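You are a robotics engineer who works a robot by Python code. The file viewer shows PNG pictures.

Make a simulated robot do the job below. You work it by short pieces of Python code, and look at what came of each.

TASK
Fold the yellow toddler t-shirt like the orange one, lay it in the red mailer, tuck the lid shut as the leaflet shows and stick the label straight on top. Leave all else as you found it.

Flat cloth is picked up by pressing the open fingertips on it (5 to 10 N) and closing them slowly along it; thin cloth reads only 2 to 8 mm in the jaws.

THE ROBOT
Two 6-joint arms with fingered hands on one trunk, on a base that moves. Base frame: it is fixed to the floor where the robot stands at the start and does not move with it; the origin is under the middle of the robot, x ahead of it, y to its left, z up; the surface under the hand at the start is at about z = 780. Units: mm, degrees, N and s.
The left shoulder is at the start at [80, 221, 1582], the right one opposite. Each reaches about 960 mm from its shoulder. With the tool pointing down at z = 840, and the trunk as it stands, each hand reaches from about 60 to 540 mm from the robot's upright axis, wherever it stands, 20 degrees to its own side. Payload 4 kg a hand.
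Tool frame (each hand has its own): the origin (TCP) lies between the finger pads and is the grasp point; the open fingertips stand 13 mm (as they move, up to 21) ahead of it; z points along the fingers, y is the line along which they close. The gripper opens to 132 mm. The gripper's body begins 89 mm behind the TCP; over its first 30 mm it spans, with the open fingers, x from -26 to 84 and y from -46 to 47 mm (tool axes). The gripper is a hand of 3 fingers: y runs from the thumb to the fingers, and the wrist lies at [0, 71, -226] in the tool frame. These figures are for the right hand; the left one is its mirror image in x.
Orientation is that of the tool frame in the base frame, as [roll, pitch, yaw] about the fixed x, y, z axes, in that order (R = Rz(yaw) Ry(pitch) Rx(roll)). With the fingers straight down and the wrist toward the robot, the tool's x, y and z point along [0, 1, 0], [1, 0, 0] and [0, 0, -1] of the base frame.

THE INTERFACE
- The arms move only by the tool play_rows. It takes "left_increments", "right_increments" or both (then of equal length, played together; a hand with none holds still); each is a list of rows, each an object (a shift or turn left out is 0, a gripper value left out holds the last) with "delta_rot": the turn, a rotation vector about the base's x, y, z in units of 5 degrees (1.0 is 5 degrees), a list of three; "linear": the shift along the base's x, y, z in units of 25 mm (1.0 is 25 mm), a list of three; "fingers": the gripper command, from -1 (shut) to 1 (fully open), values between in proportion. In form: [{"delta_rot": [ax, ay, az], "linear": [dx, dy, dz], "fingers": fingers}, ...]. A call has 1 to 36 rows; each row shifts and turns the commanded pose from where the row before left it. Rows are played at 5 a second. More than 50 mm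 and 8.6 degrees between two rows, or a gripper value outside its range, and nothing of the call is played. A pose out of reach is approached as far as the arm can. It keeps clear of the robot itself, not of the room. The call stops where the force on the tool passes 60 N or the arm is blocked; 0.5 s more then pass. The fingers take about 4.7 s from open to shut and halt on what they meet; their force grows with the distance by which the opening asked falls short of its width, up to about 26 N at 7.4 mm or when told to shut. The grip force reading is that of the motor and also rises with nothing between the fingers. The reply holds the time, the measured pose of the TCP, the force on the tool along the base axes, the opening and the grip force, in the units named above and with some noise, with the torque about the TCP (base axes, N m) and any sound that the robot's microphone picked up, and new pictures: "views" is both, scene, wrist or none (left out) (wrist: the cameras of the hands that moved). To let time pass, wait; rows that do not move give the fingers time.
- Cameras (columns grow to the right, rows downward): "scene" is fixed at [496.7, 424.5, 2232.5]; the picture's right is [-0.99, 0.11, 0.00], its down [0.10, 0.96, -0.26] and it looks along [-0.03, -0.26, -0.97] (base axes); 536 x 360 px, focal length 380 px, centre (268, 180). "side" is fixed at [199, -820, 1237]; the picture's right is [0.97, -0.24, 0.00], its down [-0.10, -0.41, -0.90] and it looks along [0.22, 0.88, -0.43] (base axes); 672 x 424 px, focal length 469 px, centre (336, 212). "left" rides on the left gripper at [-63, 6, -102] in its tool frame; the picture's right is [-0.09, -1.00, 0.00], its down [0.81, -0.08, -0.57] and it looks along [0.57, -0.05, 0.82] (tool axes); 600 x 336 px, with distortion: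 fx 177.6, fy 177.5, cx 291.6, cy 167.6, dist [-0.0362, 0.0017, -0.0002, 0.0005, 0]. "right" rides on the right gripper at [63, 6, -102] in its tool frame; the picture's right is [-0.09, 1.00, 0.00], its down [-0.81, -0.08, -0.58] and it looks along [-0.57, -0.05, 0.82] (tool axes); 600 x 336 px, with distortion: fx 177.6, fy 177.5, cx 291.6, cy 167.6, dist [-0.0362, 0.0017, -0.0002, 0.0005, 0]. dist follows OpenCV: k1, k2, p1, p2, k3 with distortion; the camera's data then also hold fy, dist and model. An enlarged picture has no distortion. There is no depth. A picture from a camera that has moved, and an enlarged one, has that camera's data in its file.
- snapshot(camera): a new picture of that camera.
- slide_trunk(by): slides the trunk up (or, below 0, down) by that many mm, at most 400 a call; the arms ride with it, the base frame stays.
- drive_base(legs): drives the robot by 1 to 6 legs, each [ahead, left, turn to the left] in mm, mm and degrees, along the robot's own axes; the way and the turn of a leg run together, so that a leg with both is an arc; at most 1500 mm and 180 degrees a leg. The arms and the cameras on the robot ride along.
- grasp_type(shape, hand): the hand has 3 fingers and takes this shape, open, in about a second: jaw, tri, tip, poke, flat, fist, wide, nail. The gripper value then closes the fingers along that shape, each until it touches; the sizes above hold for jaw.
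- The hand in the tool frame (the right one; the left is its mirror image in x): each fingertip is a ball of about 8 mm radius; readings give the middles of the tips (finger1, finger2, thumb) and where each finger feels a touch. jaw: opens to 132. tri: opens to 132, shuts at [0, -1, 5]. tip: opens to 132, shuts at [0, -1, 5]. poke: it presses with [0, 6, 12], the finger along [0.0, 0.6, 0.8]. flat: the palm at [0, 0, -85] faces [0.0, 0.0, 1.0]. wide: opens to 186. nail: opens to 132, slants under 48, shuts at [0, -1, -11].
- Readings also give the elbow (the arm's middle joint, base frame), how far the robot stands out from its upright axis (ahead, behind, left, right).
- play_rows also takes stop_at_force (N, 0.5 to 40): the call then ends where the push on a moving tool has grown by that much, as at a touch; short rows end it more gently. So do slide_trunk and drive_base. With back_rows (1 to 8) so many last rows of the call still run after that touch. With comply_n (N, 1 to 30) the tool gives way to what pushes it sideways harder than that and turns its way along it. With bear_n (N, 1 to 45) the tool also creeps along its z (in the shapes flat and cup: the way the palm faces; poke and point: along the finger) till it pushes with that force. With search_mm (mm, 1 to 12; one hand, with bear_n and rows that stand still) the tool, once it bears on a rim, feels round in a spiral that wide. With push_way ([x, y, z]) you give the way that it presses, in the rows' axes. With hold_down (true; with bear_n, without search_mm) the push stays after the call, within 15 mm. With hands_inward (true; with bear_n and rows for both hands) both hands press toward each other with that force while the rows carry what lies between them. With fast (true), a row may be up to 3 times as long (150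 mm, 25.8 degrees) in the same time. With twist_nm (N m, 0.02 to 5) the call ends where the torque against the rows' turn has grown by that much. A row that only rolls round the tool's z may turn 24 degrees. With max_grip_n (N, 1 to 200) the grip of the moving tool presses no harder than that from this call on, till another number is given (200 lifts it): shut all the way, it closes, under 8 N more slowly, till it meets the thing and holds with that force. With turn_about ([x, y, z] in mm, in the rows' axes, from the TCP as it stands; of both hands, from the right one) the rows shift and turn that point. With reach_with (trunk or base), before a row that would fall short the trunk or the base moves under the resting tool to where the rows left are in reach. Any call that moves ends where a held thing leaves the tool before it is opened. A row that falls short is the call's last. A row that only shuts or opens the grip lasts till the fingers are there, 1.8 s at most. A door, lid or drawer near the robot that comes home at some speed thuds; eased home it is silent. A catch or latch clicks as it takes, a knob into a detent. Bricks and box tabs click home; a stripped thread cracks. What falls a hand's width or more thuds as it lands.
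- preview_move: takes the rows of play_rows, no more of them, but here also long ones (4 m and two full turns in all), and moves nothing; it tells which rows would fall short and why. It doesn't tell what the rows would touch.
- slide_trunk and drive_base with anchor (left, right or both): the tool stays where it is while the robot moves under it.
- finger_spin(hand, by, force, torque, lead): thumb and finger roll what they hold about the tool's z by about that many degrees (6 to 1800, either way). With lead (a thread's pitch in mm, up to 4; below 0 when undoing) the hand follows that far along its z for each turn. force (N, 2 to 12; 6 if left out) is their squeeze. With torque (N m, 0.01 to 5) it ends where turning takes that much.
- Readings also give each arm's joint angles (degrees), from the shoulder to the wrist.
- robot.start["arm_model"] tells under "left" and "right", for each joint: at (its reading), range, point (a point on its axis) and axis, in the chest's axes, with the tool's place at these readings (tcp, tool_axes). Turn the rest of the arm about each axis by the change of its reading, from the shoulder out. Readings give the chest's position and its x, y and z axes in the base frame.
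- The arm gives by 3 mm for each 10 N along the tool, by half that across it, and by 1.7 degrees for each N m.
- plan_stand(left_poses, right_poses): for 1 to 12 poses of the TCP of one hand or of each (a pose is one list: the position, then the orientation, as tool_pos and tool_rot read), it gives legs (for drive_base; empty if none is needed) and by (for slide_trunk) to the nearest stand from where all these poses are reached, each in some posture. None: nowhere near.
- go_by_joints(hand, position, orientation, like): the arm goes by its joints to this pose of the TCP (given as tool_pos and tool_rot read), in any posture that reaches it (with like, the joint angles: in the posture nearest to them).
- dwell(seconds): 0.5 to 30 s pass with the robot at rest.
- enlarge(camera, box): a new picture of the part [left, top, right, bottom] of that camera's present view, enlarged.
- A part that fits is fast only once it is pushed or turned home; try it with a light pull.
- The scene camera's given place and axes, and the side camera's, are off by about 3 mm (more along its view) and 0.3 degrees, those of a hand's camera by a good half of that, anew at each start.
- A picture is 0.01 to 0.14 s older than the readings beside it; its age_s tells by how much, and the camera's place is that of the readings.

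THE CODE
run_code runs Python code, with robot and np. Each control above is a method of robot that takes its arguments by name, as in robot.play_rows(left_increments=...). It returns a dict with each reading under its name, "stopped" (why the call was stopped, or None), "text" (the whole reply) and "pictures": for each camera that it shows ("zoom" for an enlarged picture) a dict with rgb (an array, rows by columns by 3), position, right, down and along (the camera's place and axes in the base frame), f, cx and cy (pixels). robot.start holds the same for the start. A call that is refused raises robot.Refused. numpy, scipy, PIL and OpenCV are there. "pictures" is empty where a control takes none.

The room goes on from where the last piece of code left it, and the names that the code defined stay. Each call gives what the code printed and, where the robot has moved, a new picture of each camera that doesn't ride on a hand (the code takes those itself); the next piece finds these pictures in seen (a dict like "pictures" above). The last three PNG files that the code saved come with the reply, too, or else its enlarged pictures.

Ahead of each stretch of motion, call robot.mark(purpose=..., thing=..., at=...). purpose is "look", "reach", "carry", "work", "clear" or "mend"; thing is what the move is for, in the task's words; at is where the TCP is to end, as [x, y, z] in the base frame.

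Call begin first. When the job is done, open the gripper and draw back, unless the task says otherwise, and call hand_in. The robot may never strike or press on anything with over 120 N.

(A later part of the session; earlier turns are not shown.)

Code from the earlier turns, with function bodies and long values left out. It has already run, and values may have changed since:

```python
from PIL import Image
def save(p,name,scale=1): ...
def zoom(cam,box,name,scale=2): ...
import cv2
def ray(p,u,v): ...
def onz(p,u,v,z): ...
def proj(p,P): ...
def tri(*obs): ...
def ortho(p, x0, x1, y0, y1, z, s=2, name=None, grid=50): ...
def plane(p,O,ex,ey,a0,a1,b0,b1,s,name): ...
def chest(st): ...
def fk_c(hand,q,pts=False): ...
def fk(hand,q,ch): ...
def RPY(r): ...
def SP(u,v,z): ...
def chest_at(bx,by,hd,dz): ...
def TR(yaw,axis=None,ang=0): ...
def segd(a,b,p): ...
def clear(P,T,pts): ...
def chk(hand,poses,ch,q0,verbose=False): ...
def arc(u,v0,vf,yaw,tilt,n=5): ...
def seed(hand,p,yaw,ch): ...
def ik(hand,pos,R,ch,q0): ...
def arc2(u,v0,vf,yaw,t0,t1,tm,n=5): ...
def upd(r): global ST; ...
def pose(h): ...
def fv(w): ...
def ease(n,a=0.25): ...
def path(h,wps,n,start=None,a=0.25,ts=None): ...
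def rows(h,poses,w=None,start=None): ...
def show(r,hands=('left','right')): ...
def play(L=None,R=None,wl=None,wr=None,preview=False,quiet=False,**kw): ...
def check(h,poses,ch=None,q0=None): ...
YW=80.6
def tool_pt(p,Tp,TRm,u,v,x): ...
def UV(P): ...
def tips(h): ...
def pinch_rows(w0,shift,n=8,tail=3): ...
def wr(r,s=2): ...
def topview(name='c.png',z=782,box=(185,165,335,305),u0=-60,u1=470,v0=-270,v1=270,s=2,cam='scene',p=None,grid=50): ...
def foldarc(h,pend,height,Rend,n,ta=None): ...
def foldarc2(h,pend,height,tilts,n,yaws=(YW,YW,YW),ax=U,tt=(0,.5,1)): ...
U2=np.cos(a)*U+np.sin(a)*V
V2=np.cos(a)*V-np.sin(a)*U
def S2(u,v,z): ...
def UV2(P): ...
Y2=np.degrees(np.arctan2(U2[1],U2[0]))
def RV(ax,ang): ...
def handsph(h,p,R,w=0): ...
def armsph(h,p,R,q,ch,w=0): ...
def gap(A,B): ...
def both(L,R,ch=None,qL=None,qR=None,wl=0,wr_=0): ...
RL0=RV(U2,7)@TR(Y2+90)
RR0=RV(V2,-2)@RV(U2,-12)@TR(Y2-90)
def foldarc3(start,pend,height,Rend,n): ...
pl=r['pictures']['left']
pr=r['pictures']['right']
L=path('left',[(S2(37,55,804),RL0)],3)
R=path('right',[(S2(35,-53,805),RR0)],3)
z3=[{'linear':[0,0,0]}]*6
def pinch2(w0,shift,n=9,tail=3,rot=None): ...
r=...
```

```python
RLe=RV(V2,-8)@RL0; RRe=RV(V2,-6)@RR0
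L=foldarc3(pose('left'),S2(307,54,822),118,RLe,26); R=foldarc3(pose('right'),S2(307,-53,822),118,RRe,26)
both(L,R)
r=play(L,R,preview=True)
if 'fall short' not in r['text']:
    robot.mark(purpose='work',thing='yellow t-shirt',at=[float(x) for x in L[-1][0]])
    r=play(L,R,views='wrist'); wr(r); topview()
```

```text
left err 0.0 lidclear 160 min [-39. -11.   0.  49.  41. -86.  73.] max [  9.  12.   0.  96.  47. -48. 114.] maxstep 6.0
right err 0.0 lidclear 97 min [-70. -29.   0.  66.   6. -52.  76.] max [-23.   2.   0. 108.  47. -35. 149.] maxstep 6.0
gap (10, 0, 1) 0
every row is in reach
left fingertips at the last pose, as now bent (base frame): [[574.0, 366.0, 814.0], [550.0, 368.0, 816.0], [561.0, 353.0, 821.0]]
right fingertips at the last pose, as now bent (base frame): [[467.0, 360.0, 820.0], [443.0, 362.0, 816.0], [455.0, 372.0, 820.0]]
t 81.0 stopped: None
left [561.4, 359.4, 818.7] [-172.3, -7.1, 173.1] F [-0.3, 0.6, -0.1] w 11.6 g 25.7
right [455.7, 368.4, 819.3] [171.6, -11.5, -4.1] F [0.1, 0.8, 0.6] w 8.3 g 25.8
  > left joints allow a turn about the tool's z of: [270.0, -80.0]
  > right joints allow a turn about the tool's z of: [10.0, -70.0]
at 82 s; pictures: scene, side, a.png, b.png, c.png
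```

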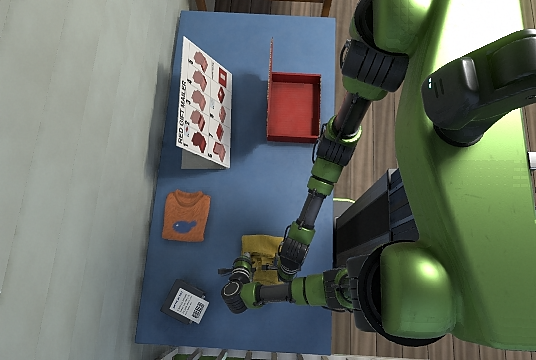

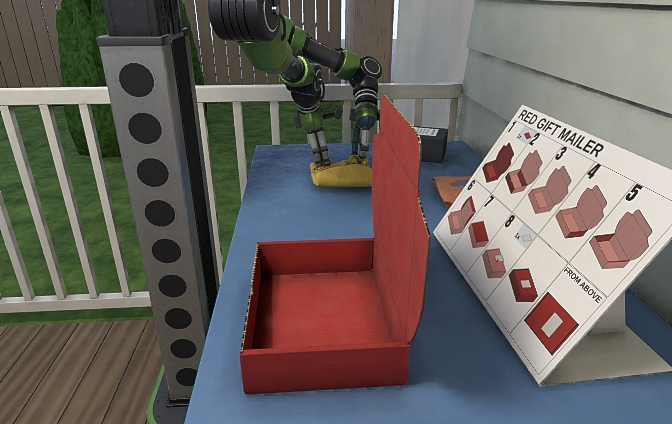

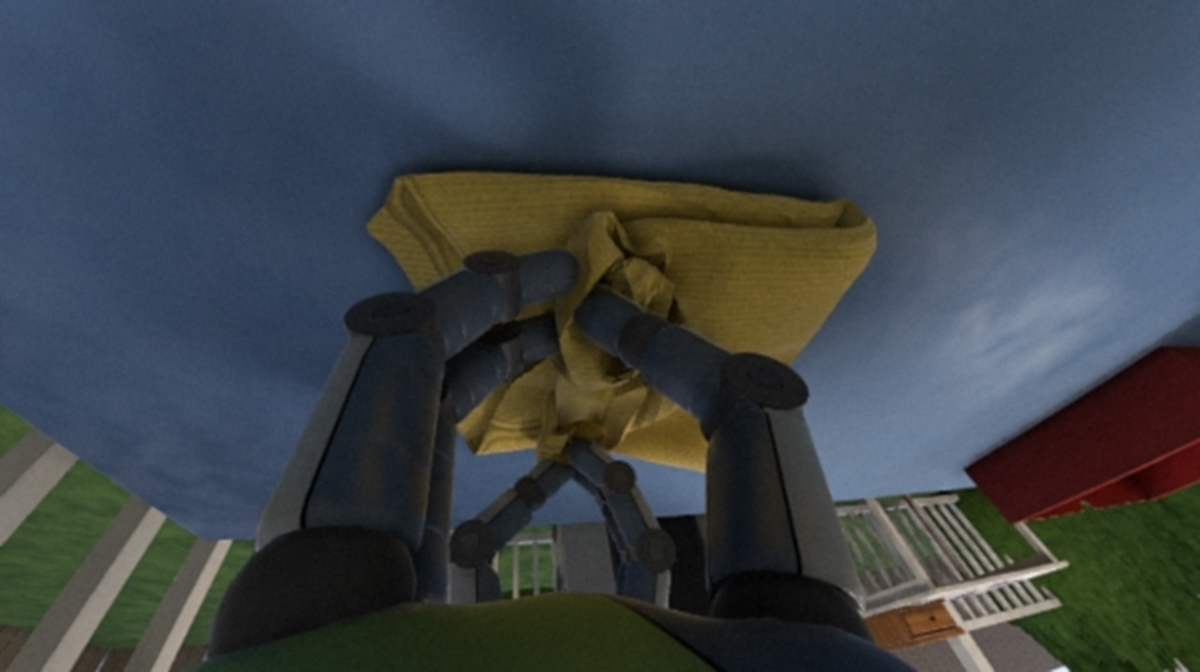

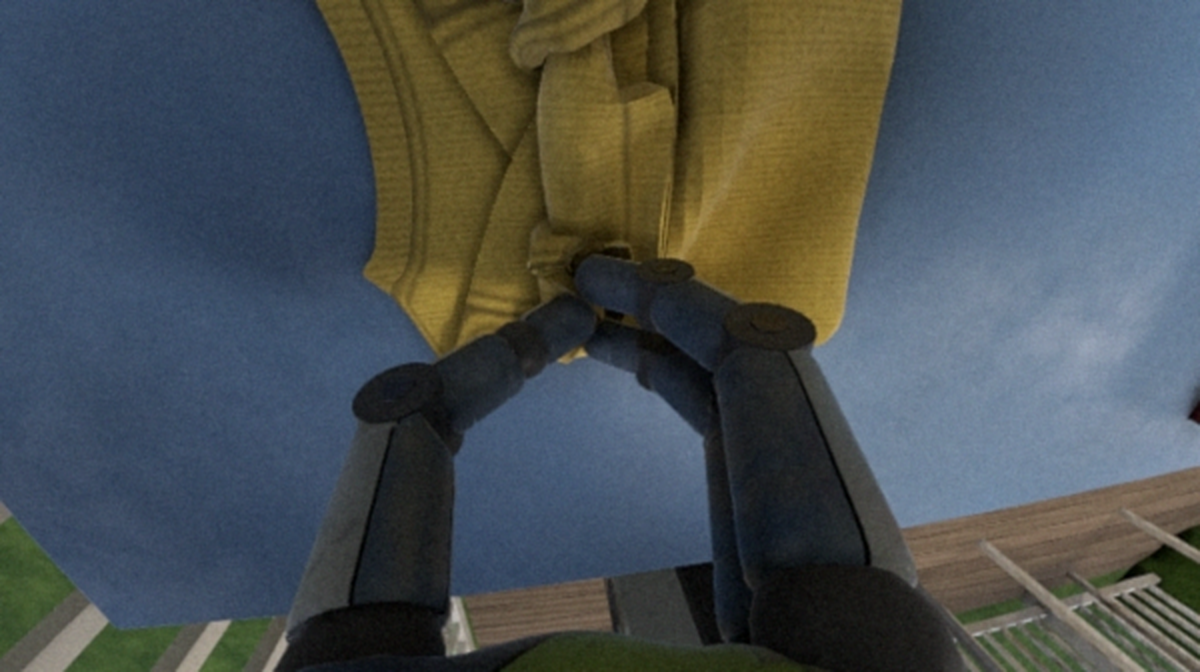

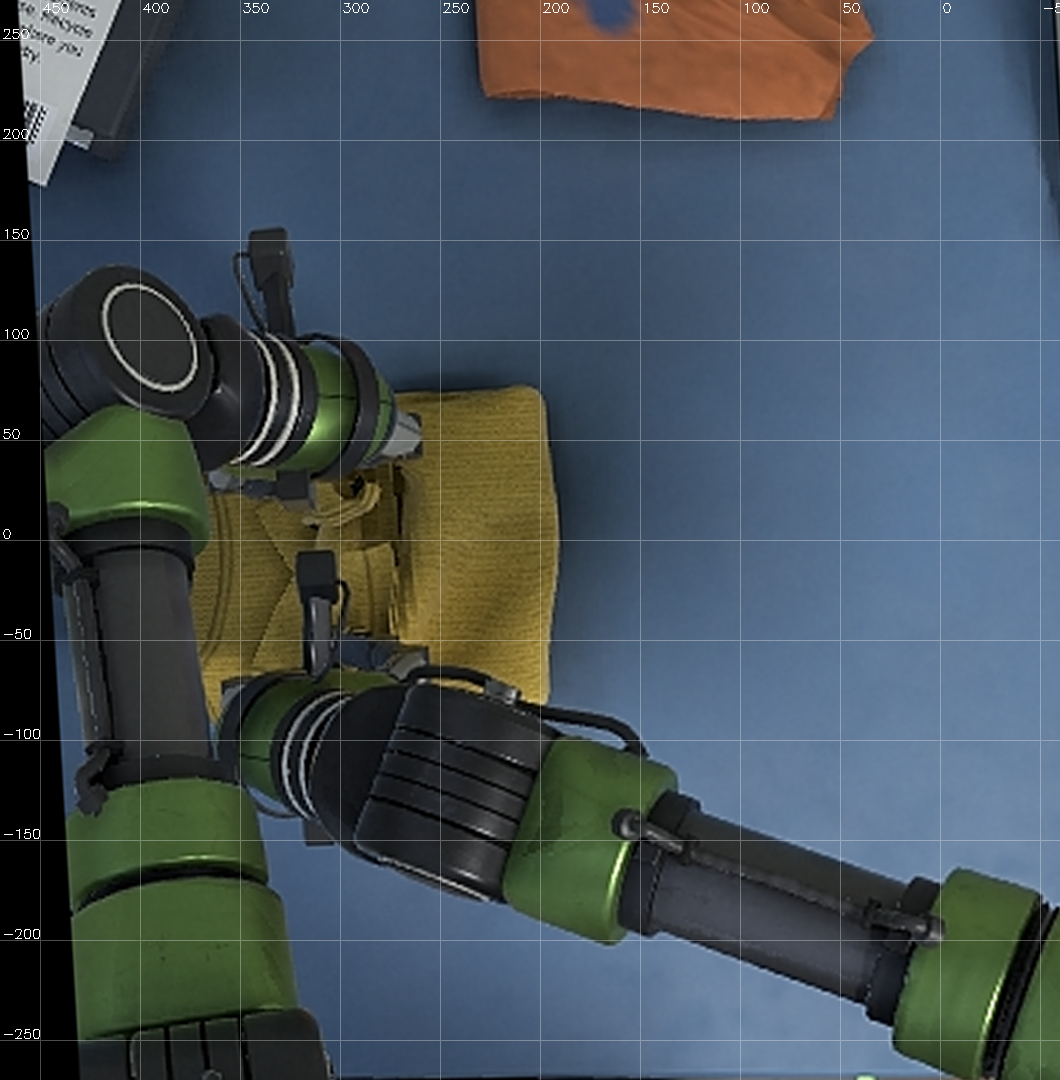

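```python
zs2=robot.enlarge(camera='side',box=[300,145,380,195])['pictures']['zoom']; save(zs2,'a.png',2)
im=np.array(Image.open('a.png'))
for u in (195,265):
  for z in (780,790,800,810,820,830):
    a_=proj(zs2,[S2(u,-95,z),S2(u,-80,z)])*2
    cv2.line(im,tuple(a_[0].astype(int).tolist()),tuple(a_[1].astype(int).tolist()),(255,0,0) if u==195 else (0,255,255),1); cv2.putText(im,str(z),tuple((a_[0]-[40,0]).astype(int).tolist()),0,.5,(255,0,0) if u==195 else (0,255,255),1)
Image.fromarray(im).save('a.png')
zq=robot.enlarge(camera='left',box=[170,70,450,240])['pictures']['zoom']; save(zq,'b.png',2)
```

```text
at 85 s; pictures: a.png, b.png
```

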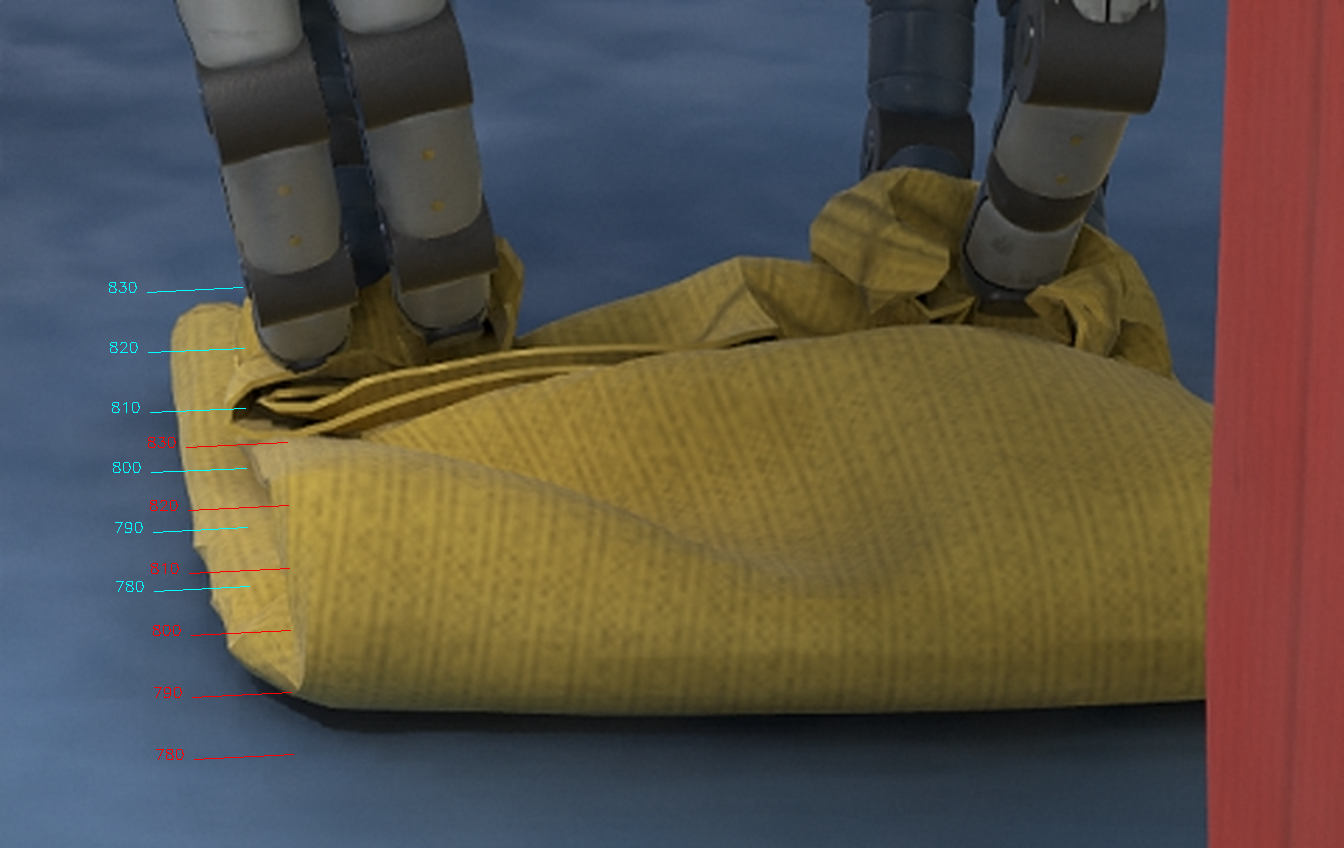

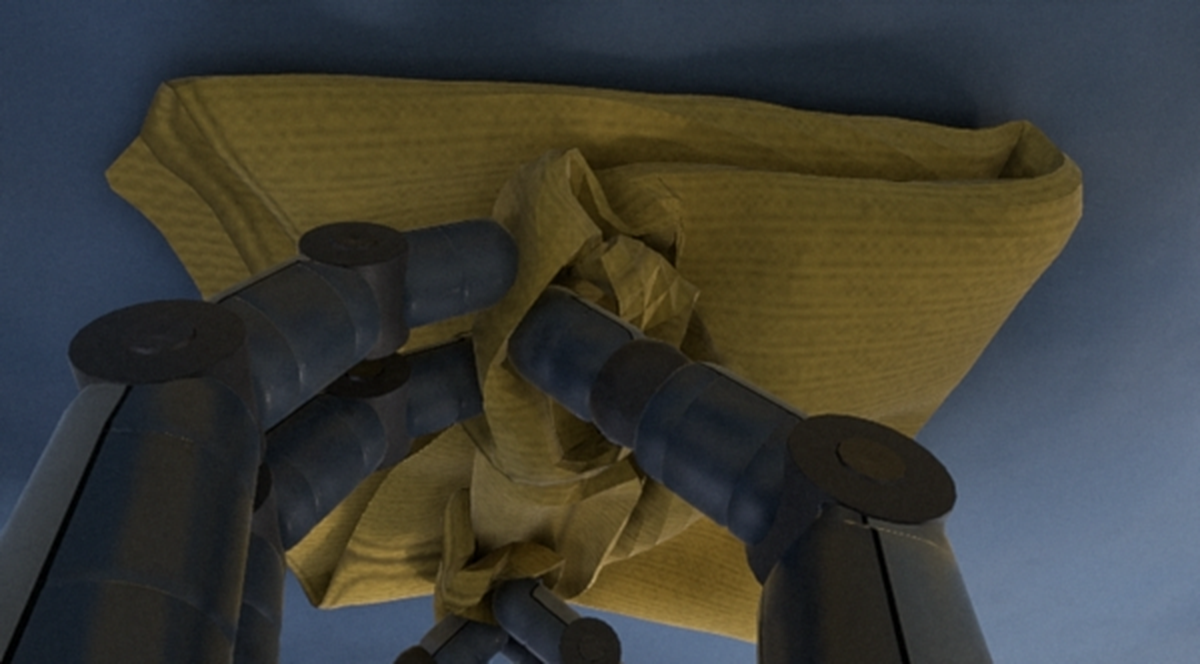

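```python
robot.mark(purpose='clear',thing='yellow t-shirt',at=[float(x) for x in S2(294,54,831)])
RLb=RV(V2,13)@RL0; RRb=RV(V2,14)@RR0
L=path('left',[(S2(307,54,824),RV(V2,-4)@RL0),(S2(300,54,840),RV(V2,6)@RL0),(S2(294,54,831),RLb)],13,ts=[0,.3,.7,1])
R=path('right',[(S2(307,-53,824),RV(V2,-2)@RR0),(S2(300,-53,840),RV(V2,8)@RR0),(S2(294,-53,831),RRb)],13,ts=[0,.3,.7,1])
both(L,R,wl=50,wr_=50)
r=play(L,R,50,50,preview=True)
if 'fall short' not in r['text']:
    r=play(L,R,50,50,views='wrist'); wr(r)
    zs2=robot.enlarge(camera='side',box=[300,145,380,195])['pictures']['zoom']; save(zs2,'c.png',2)
    for h in ('left','right'): print(h,[UV2(t) for t in tips(h)])
```

```text
left err 0.0 lidclear 373 min [-10.  -9.   0.  72.  29. -83.  74.] max [  8.  -6.   0.  82.  47. -74.  97.] maxstep 3.0
right err 0.0 lidclear 207 min [-70.  -9.   0.  66.   7. -35. 109.] max [-63.   2.   0.  77.  47. -20. 148.] maxstep 6.0
gap (12, 0, 1) 0
every row is in reach
left fingertips at the last pose, as now bent (base frame): [[573.0, 351.0, 829.0], [549.0, 353.0, 832.0], [560.0, 336.0, 831.0]]
right fingertips at the last pose, as now bent (base frame): [[465.0, 346.0, 829.0], [442.0, 351.0, 824.0], [453.0, 358.0, 833.0]]
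t 88.2 stopped: None
left [561.0, 341.6, 831.5] [167.0, -6.9, 175.6] F [-0.6, -0.6, -0.3] w 49.6 g 0.1
right [453.1, 353.6, 830.5] [-167.5, -11.8, -8.9] F [0.1, 0.4, 0.2] w 50.0 g 0.1
  > left joints allow a turn about the tool's z of: [100.0, -50.0]
  > right joints allow a turn about the tool's z of: [0.0, -100.0]
left [array([325.5,  65.7, 831.8]), array([325. ,  42.7, 834.9]), array([259.9,  54. , 819.7])]
right [array([261.3, -41.3, 821.2]), array([262.3, -64.4, 816.6]), array([326.5, -52.8, 833.5])]
at 88 s; pictures: scene, side, a.png, b.png, c.png
```

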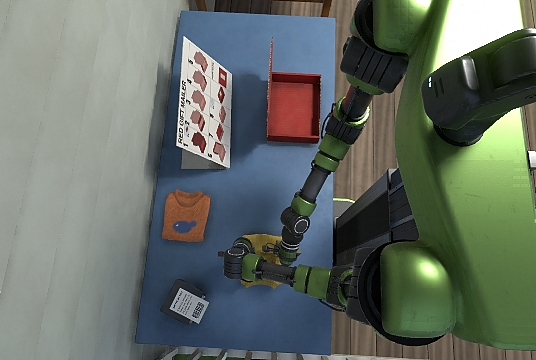

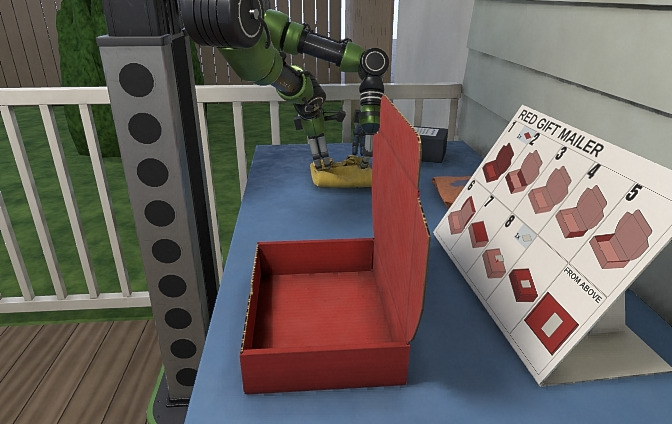

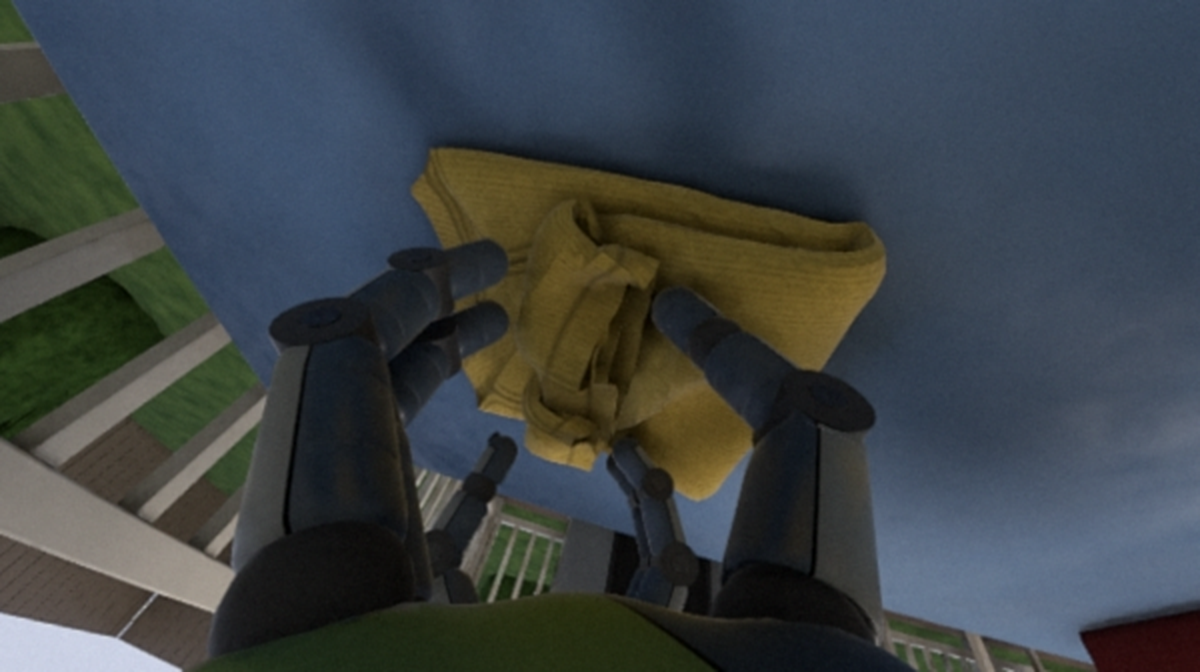

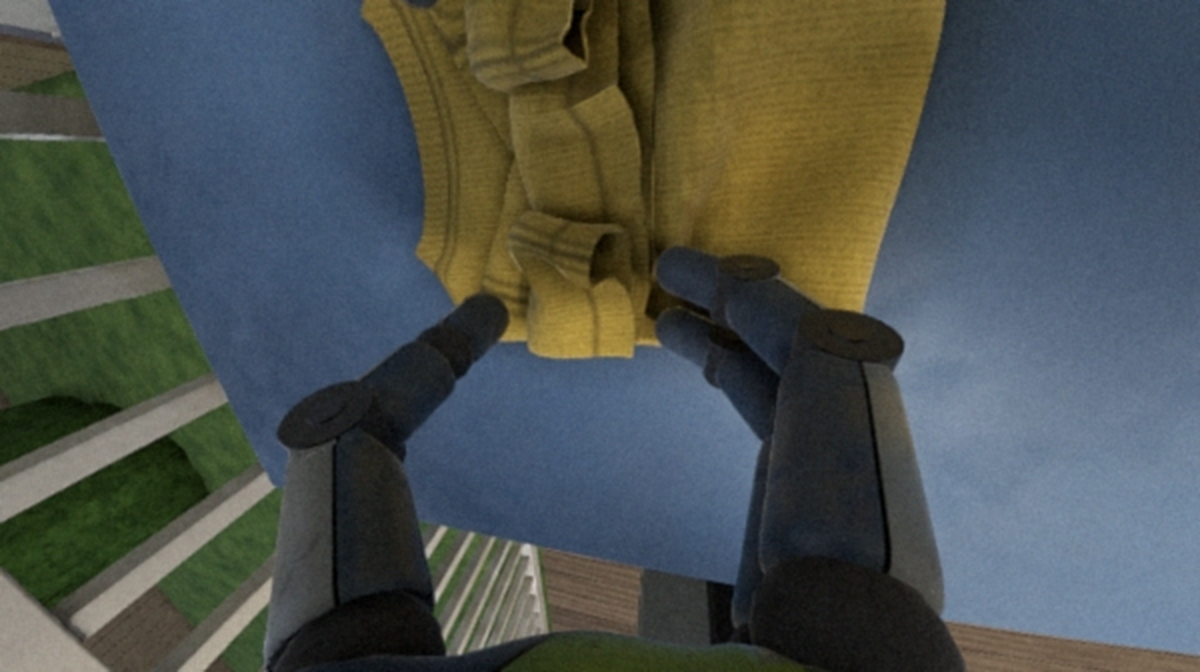

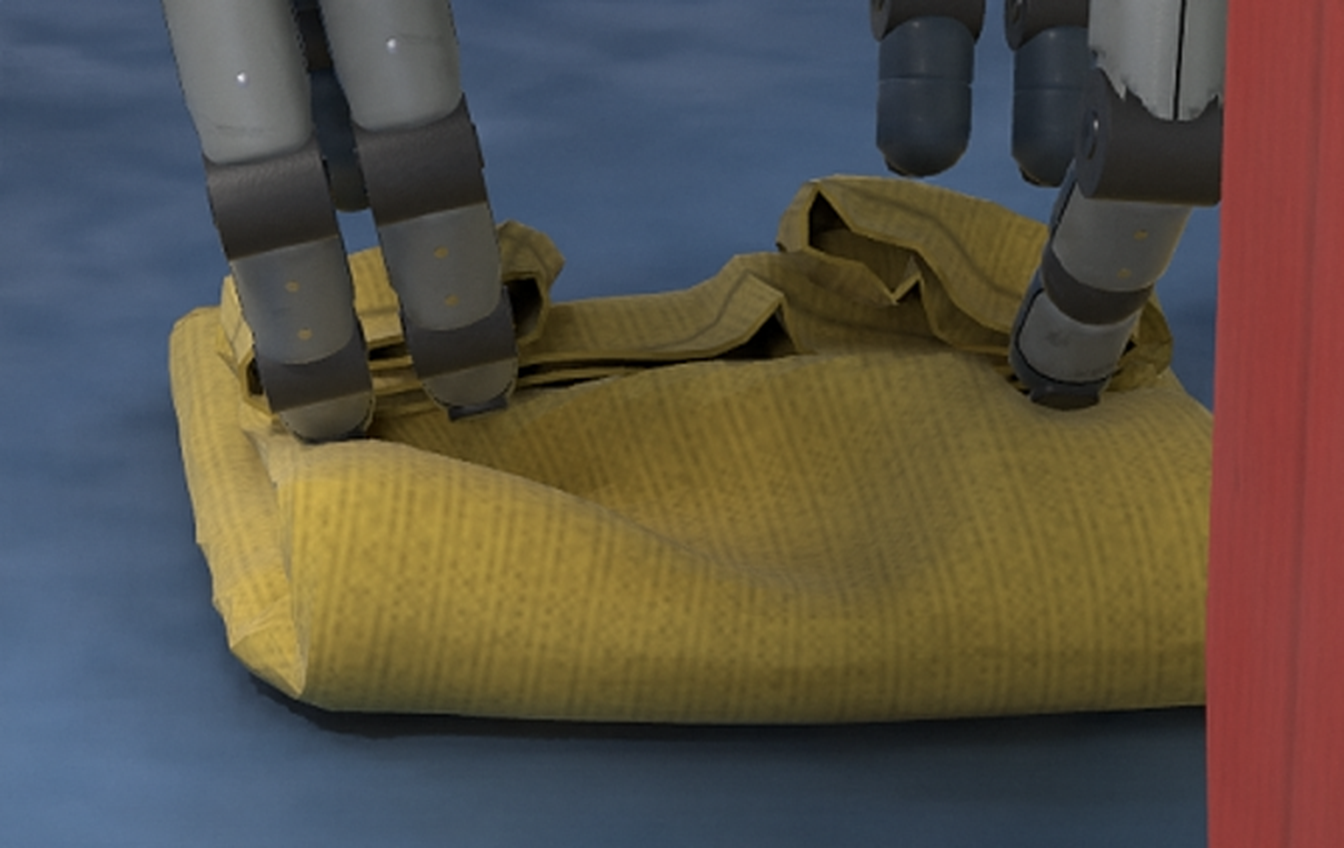

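```python
robot.mark(purpose='work',thing='yellow t-shirt',at=[float(x) for x in S2(372,54,830)])
L=path('left',[(S2(330,54,834),RLb),(S2(372,54,830),RLb)],14)
R=path('right',[(S2(330,-53,834),RRb),(S2(372,-53,830),RRb)],14)
both(L,R,wl=50,wr_=50)
r=play(L,R,preview=True)
if 'fall short' not in r['text']:
    r=play(L,R,views='wrist'); wr(r)
    zs2=robot.enlarge(camera='side',box=[300,145,380,195])['pictures']['zoom']; save(zs2,'c.png',2)
    for h in ('left','right'): print(h,[UV2(t) for t in tips(h)])
```

```text
left err 0.0 lidclear 374 min [-10.  -9.   0.  80.  27. -80.  84.] max [  5.  -7.   0.  81.  29. -74.  97.] maxstep 1.0
right err 0.0 lidclear 207 min [-70.  -9.   0.  63.  37. -20. 110.] max [-64.   2.   0.  75.  46. -16. 122.] maxstep 2.0
gap (12, 0, 1) 7
every row is in reach
left fingertips at the last pose, as now bent (base frame): [[583.0, 454.0, 830.0], [559.0, 456.0, 833.0], [564.0, 389.0, 818.0]]
right fingertips at the last pose, as now bent (base frame): [[472.0, 399.0, 821.0], [448.0, 403.0, 816.0], [467.0, 466.0, 834.0]]
t 91.6 stopped: None
left [568.6, 421.2, 830.0] [167.1, -6.9, 175.6] F [0.0, -1.6, -0.5] w 49.6 g 0.1
right [462.5, 431.9, 830.4] [-167.5, -11.8, -8.9] F [0.3, -0.2, -0.1] w 50.0 g 0.1
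  > left joints allow a turn about the tool's z of: [280.0, -70.0]
  > right joints allow a turn about the tool's z of: [0.0, -80.0]
left [array([405.5,  64.8, 830.2]), array([404.9,  41.8, 833.3]), array([339.9,  53.2, 818.3])]
right [array([340.2, -40.3, 821.1]), array([341.2, -63.4, 816.5]), array([405.4, -51.7, 833.4])]
at 92 s; pictures: scene, side, a.png, b.png, c.png
```

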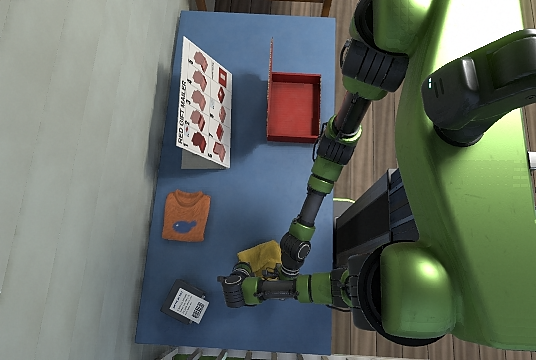

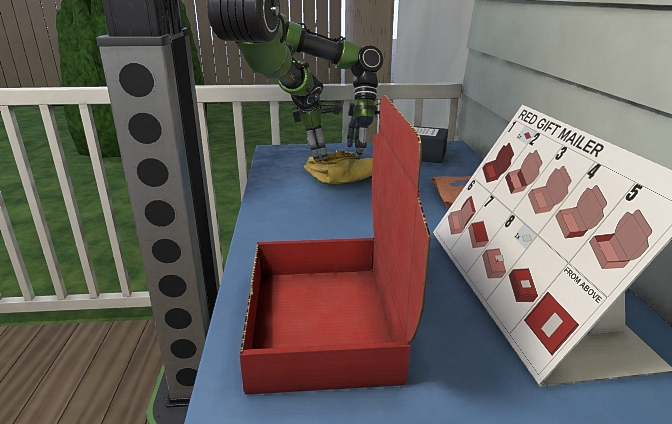

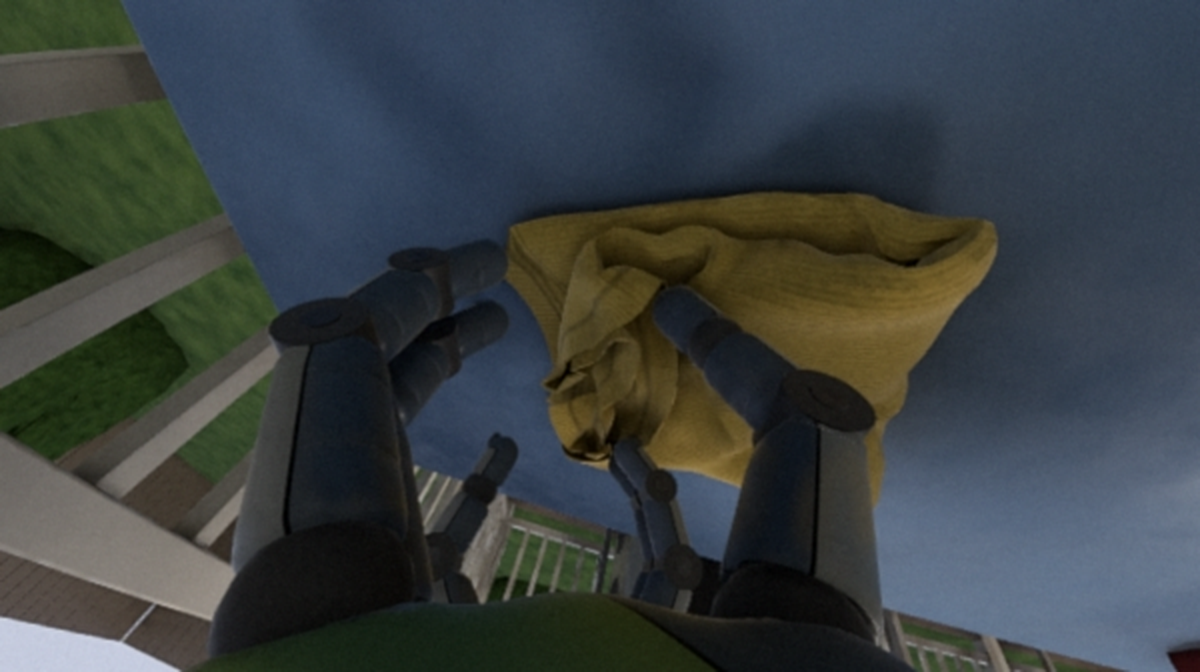

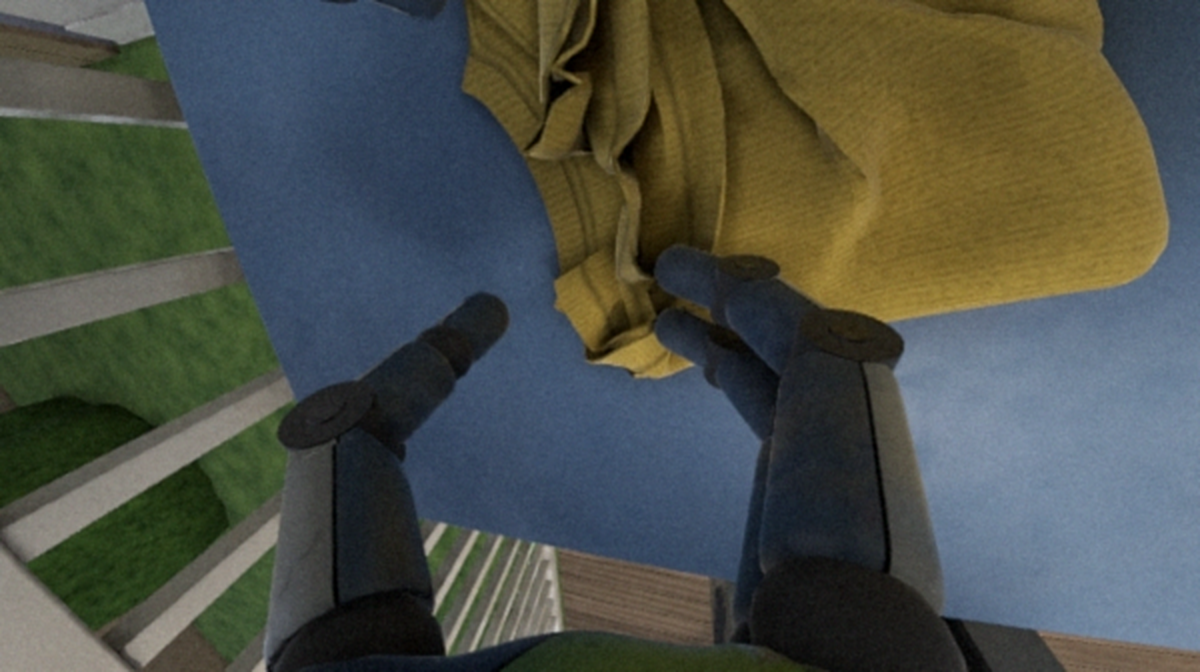

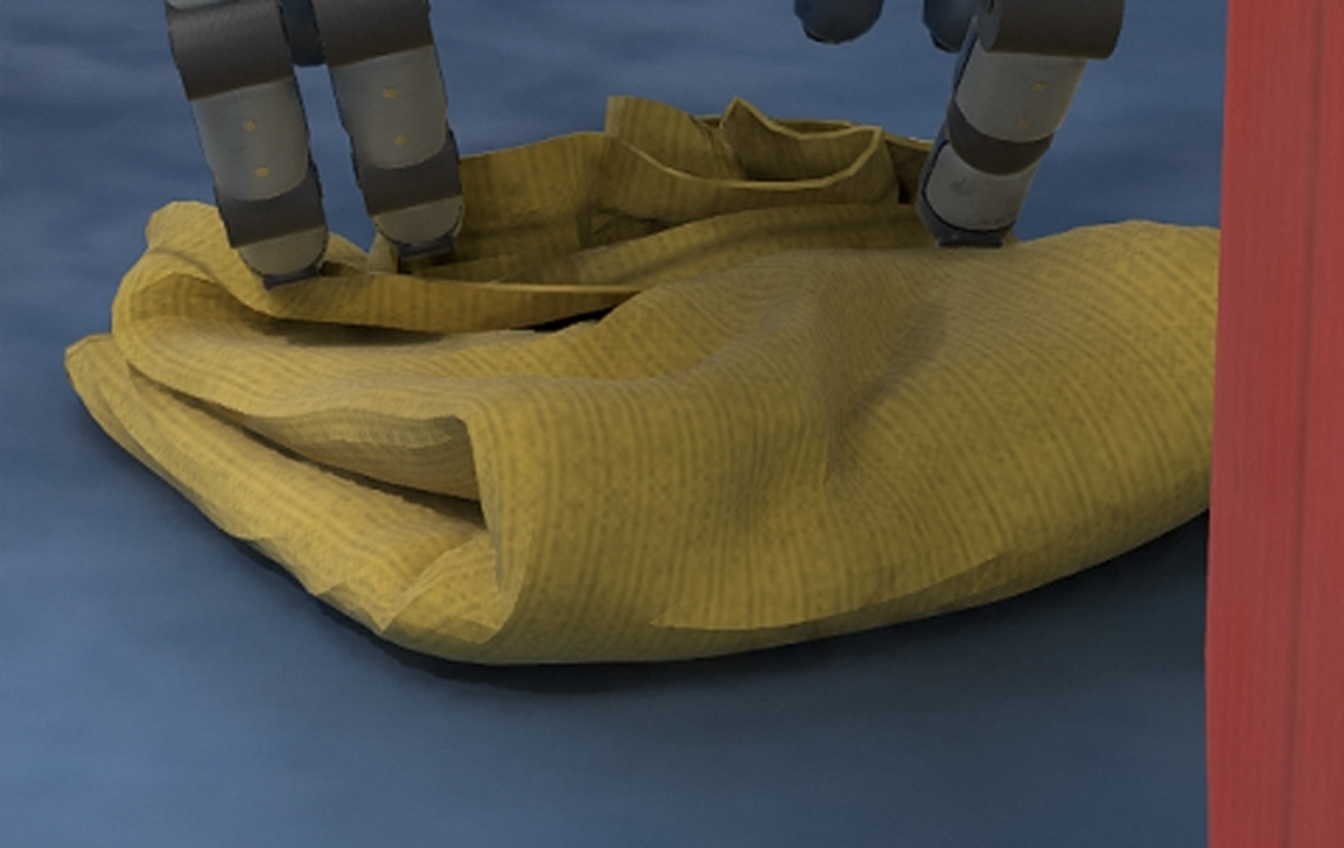

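```python
robot.mark(purpose='clear',thing='yellow t-shirt',at=[float(x) for x in S2(385,60,900)])
L=path('left',[(S2(370,54,860),RV(V2,8)@RL0),(S2(385,62,900),RL0)],9)
R=path('right',[(S2(368,-53,860),RV(V2,10)@RR0),(S2(330,-62,900),RV(V2,6)@RR0)],9)
both(L,R,wl=50,wr_=50)
r=play(L,R,views='wrist')
def topview2(name='c.png',z=795,s=3.5,u0=150,u1=450,v0=-160,v1=160,box=(215,215,310,310)):
    return topview(name,z,box,u0,u1,v0,v1,s,grid=25)
topview2()
save(robot.enlarge(camera='left',box=[170,20,450,240])['pictures']['zoom'],'a.png',2)
save(robot.enlarge(camera='right',box=[150,0,450,200])['pictures']['zoom'],'b.png',2)
```

```text
left err 0.0 lidclear 452 min [  5. -10.   0.  81.  28. -98.  79.] max [ 17.  -9.   0.  91.  37. -81.  84.] maxstep 3.0
right err 0.0 lidclear 224 min [-70.  -6.   0.  65.  12. -37. 126.] max [-70.   2.   0.  87.  33. -17. 147.] maxstep 7.0
gap (12, 0, 1) 1
t 94.0 stopped: None
left [577.3, 433.0, 900.0] [179.9, -6.5, 173.8] F [-0.4, -0.1, -0.9] w 49.6 g 0.0
right [448.7, 391.1, 899.6] [-176.2, -12.2, -6.6] F [0.0, 0.8, -0.5] w 50.0 g 0.1
  > left joints allow a turn about the tool's z of: [30.0, -80.0]
  > right joints allow a turn about the tool's z of: [10.0, -110.0]
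at 94 s; pictures: scene, side, c.png, a.png, b.png
```

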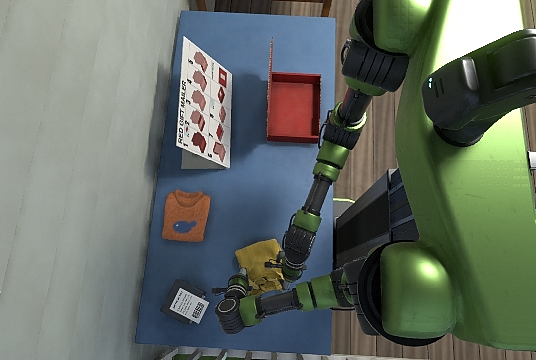

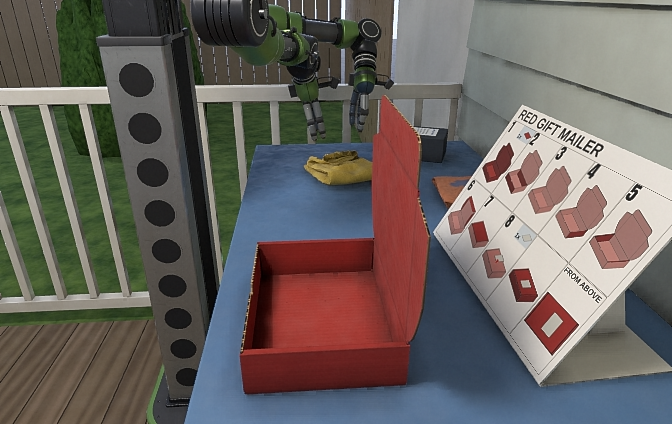

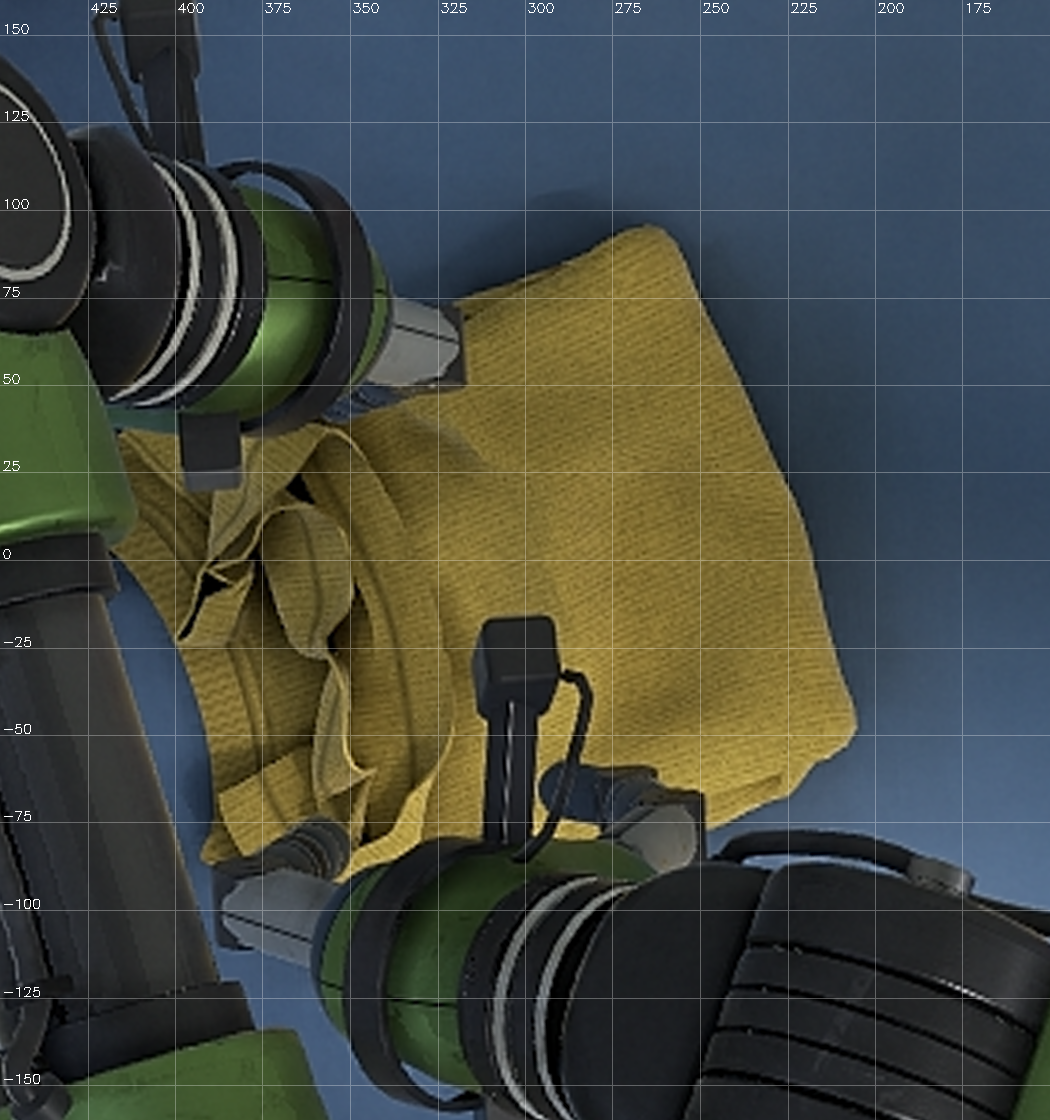

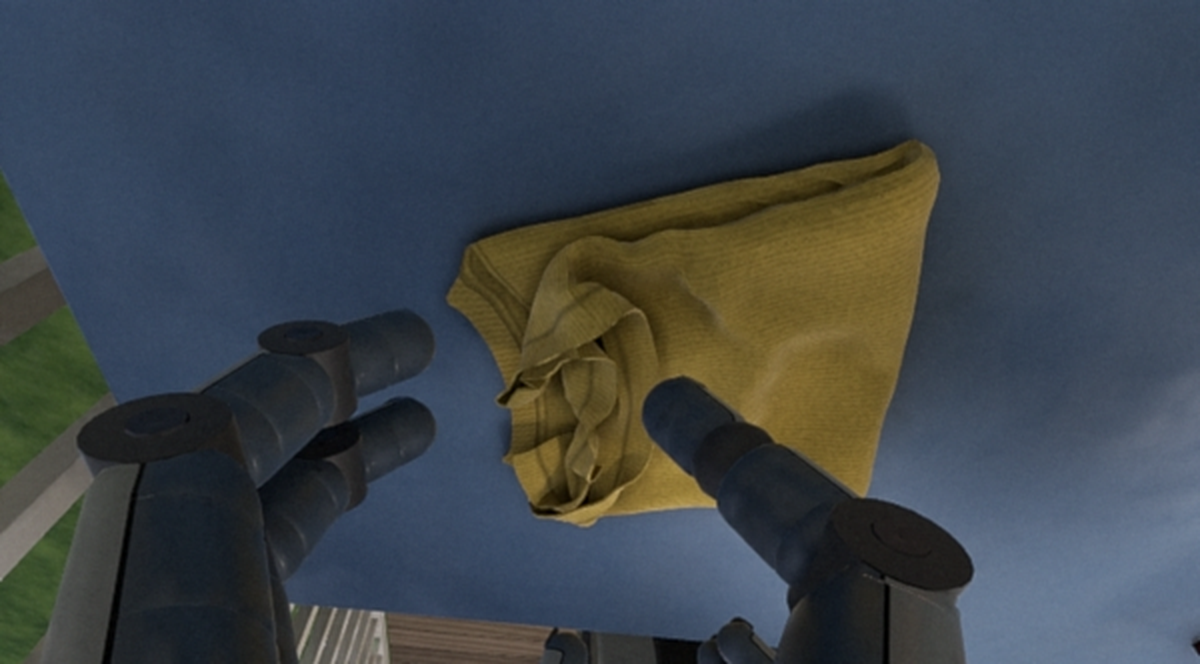

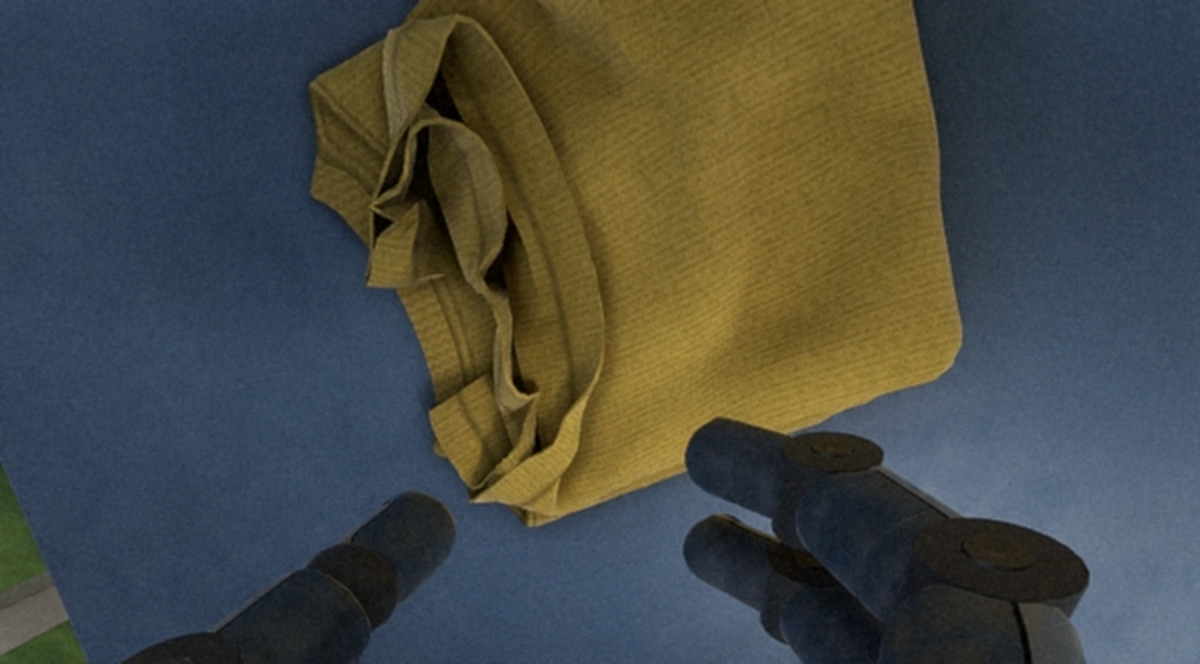

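```python
za=robot.enlarge(camera='left',box=[255,60,405,210])['pictures']['zoom']; save(za,'a.png',2.5)
zb2=robot.enlarge(camera='right',box=[200,0,340,170])['pictures']['zoom']; save(zb2,'b.png',2.5)
zc2=robot.enlarge(camera='side',box=[300,140,380,190])['pictures']['zoom']; save(zc2,'c.png',2)
zt=robot.enlarge(camera='scene',box=[225,232,305,300])['pictures']['zoom']
```

```text
at 94 s; pictures: a.png, b.png, c.png
```

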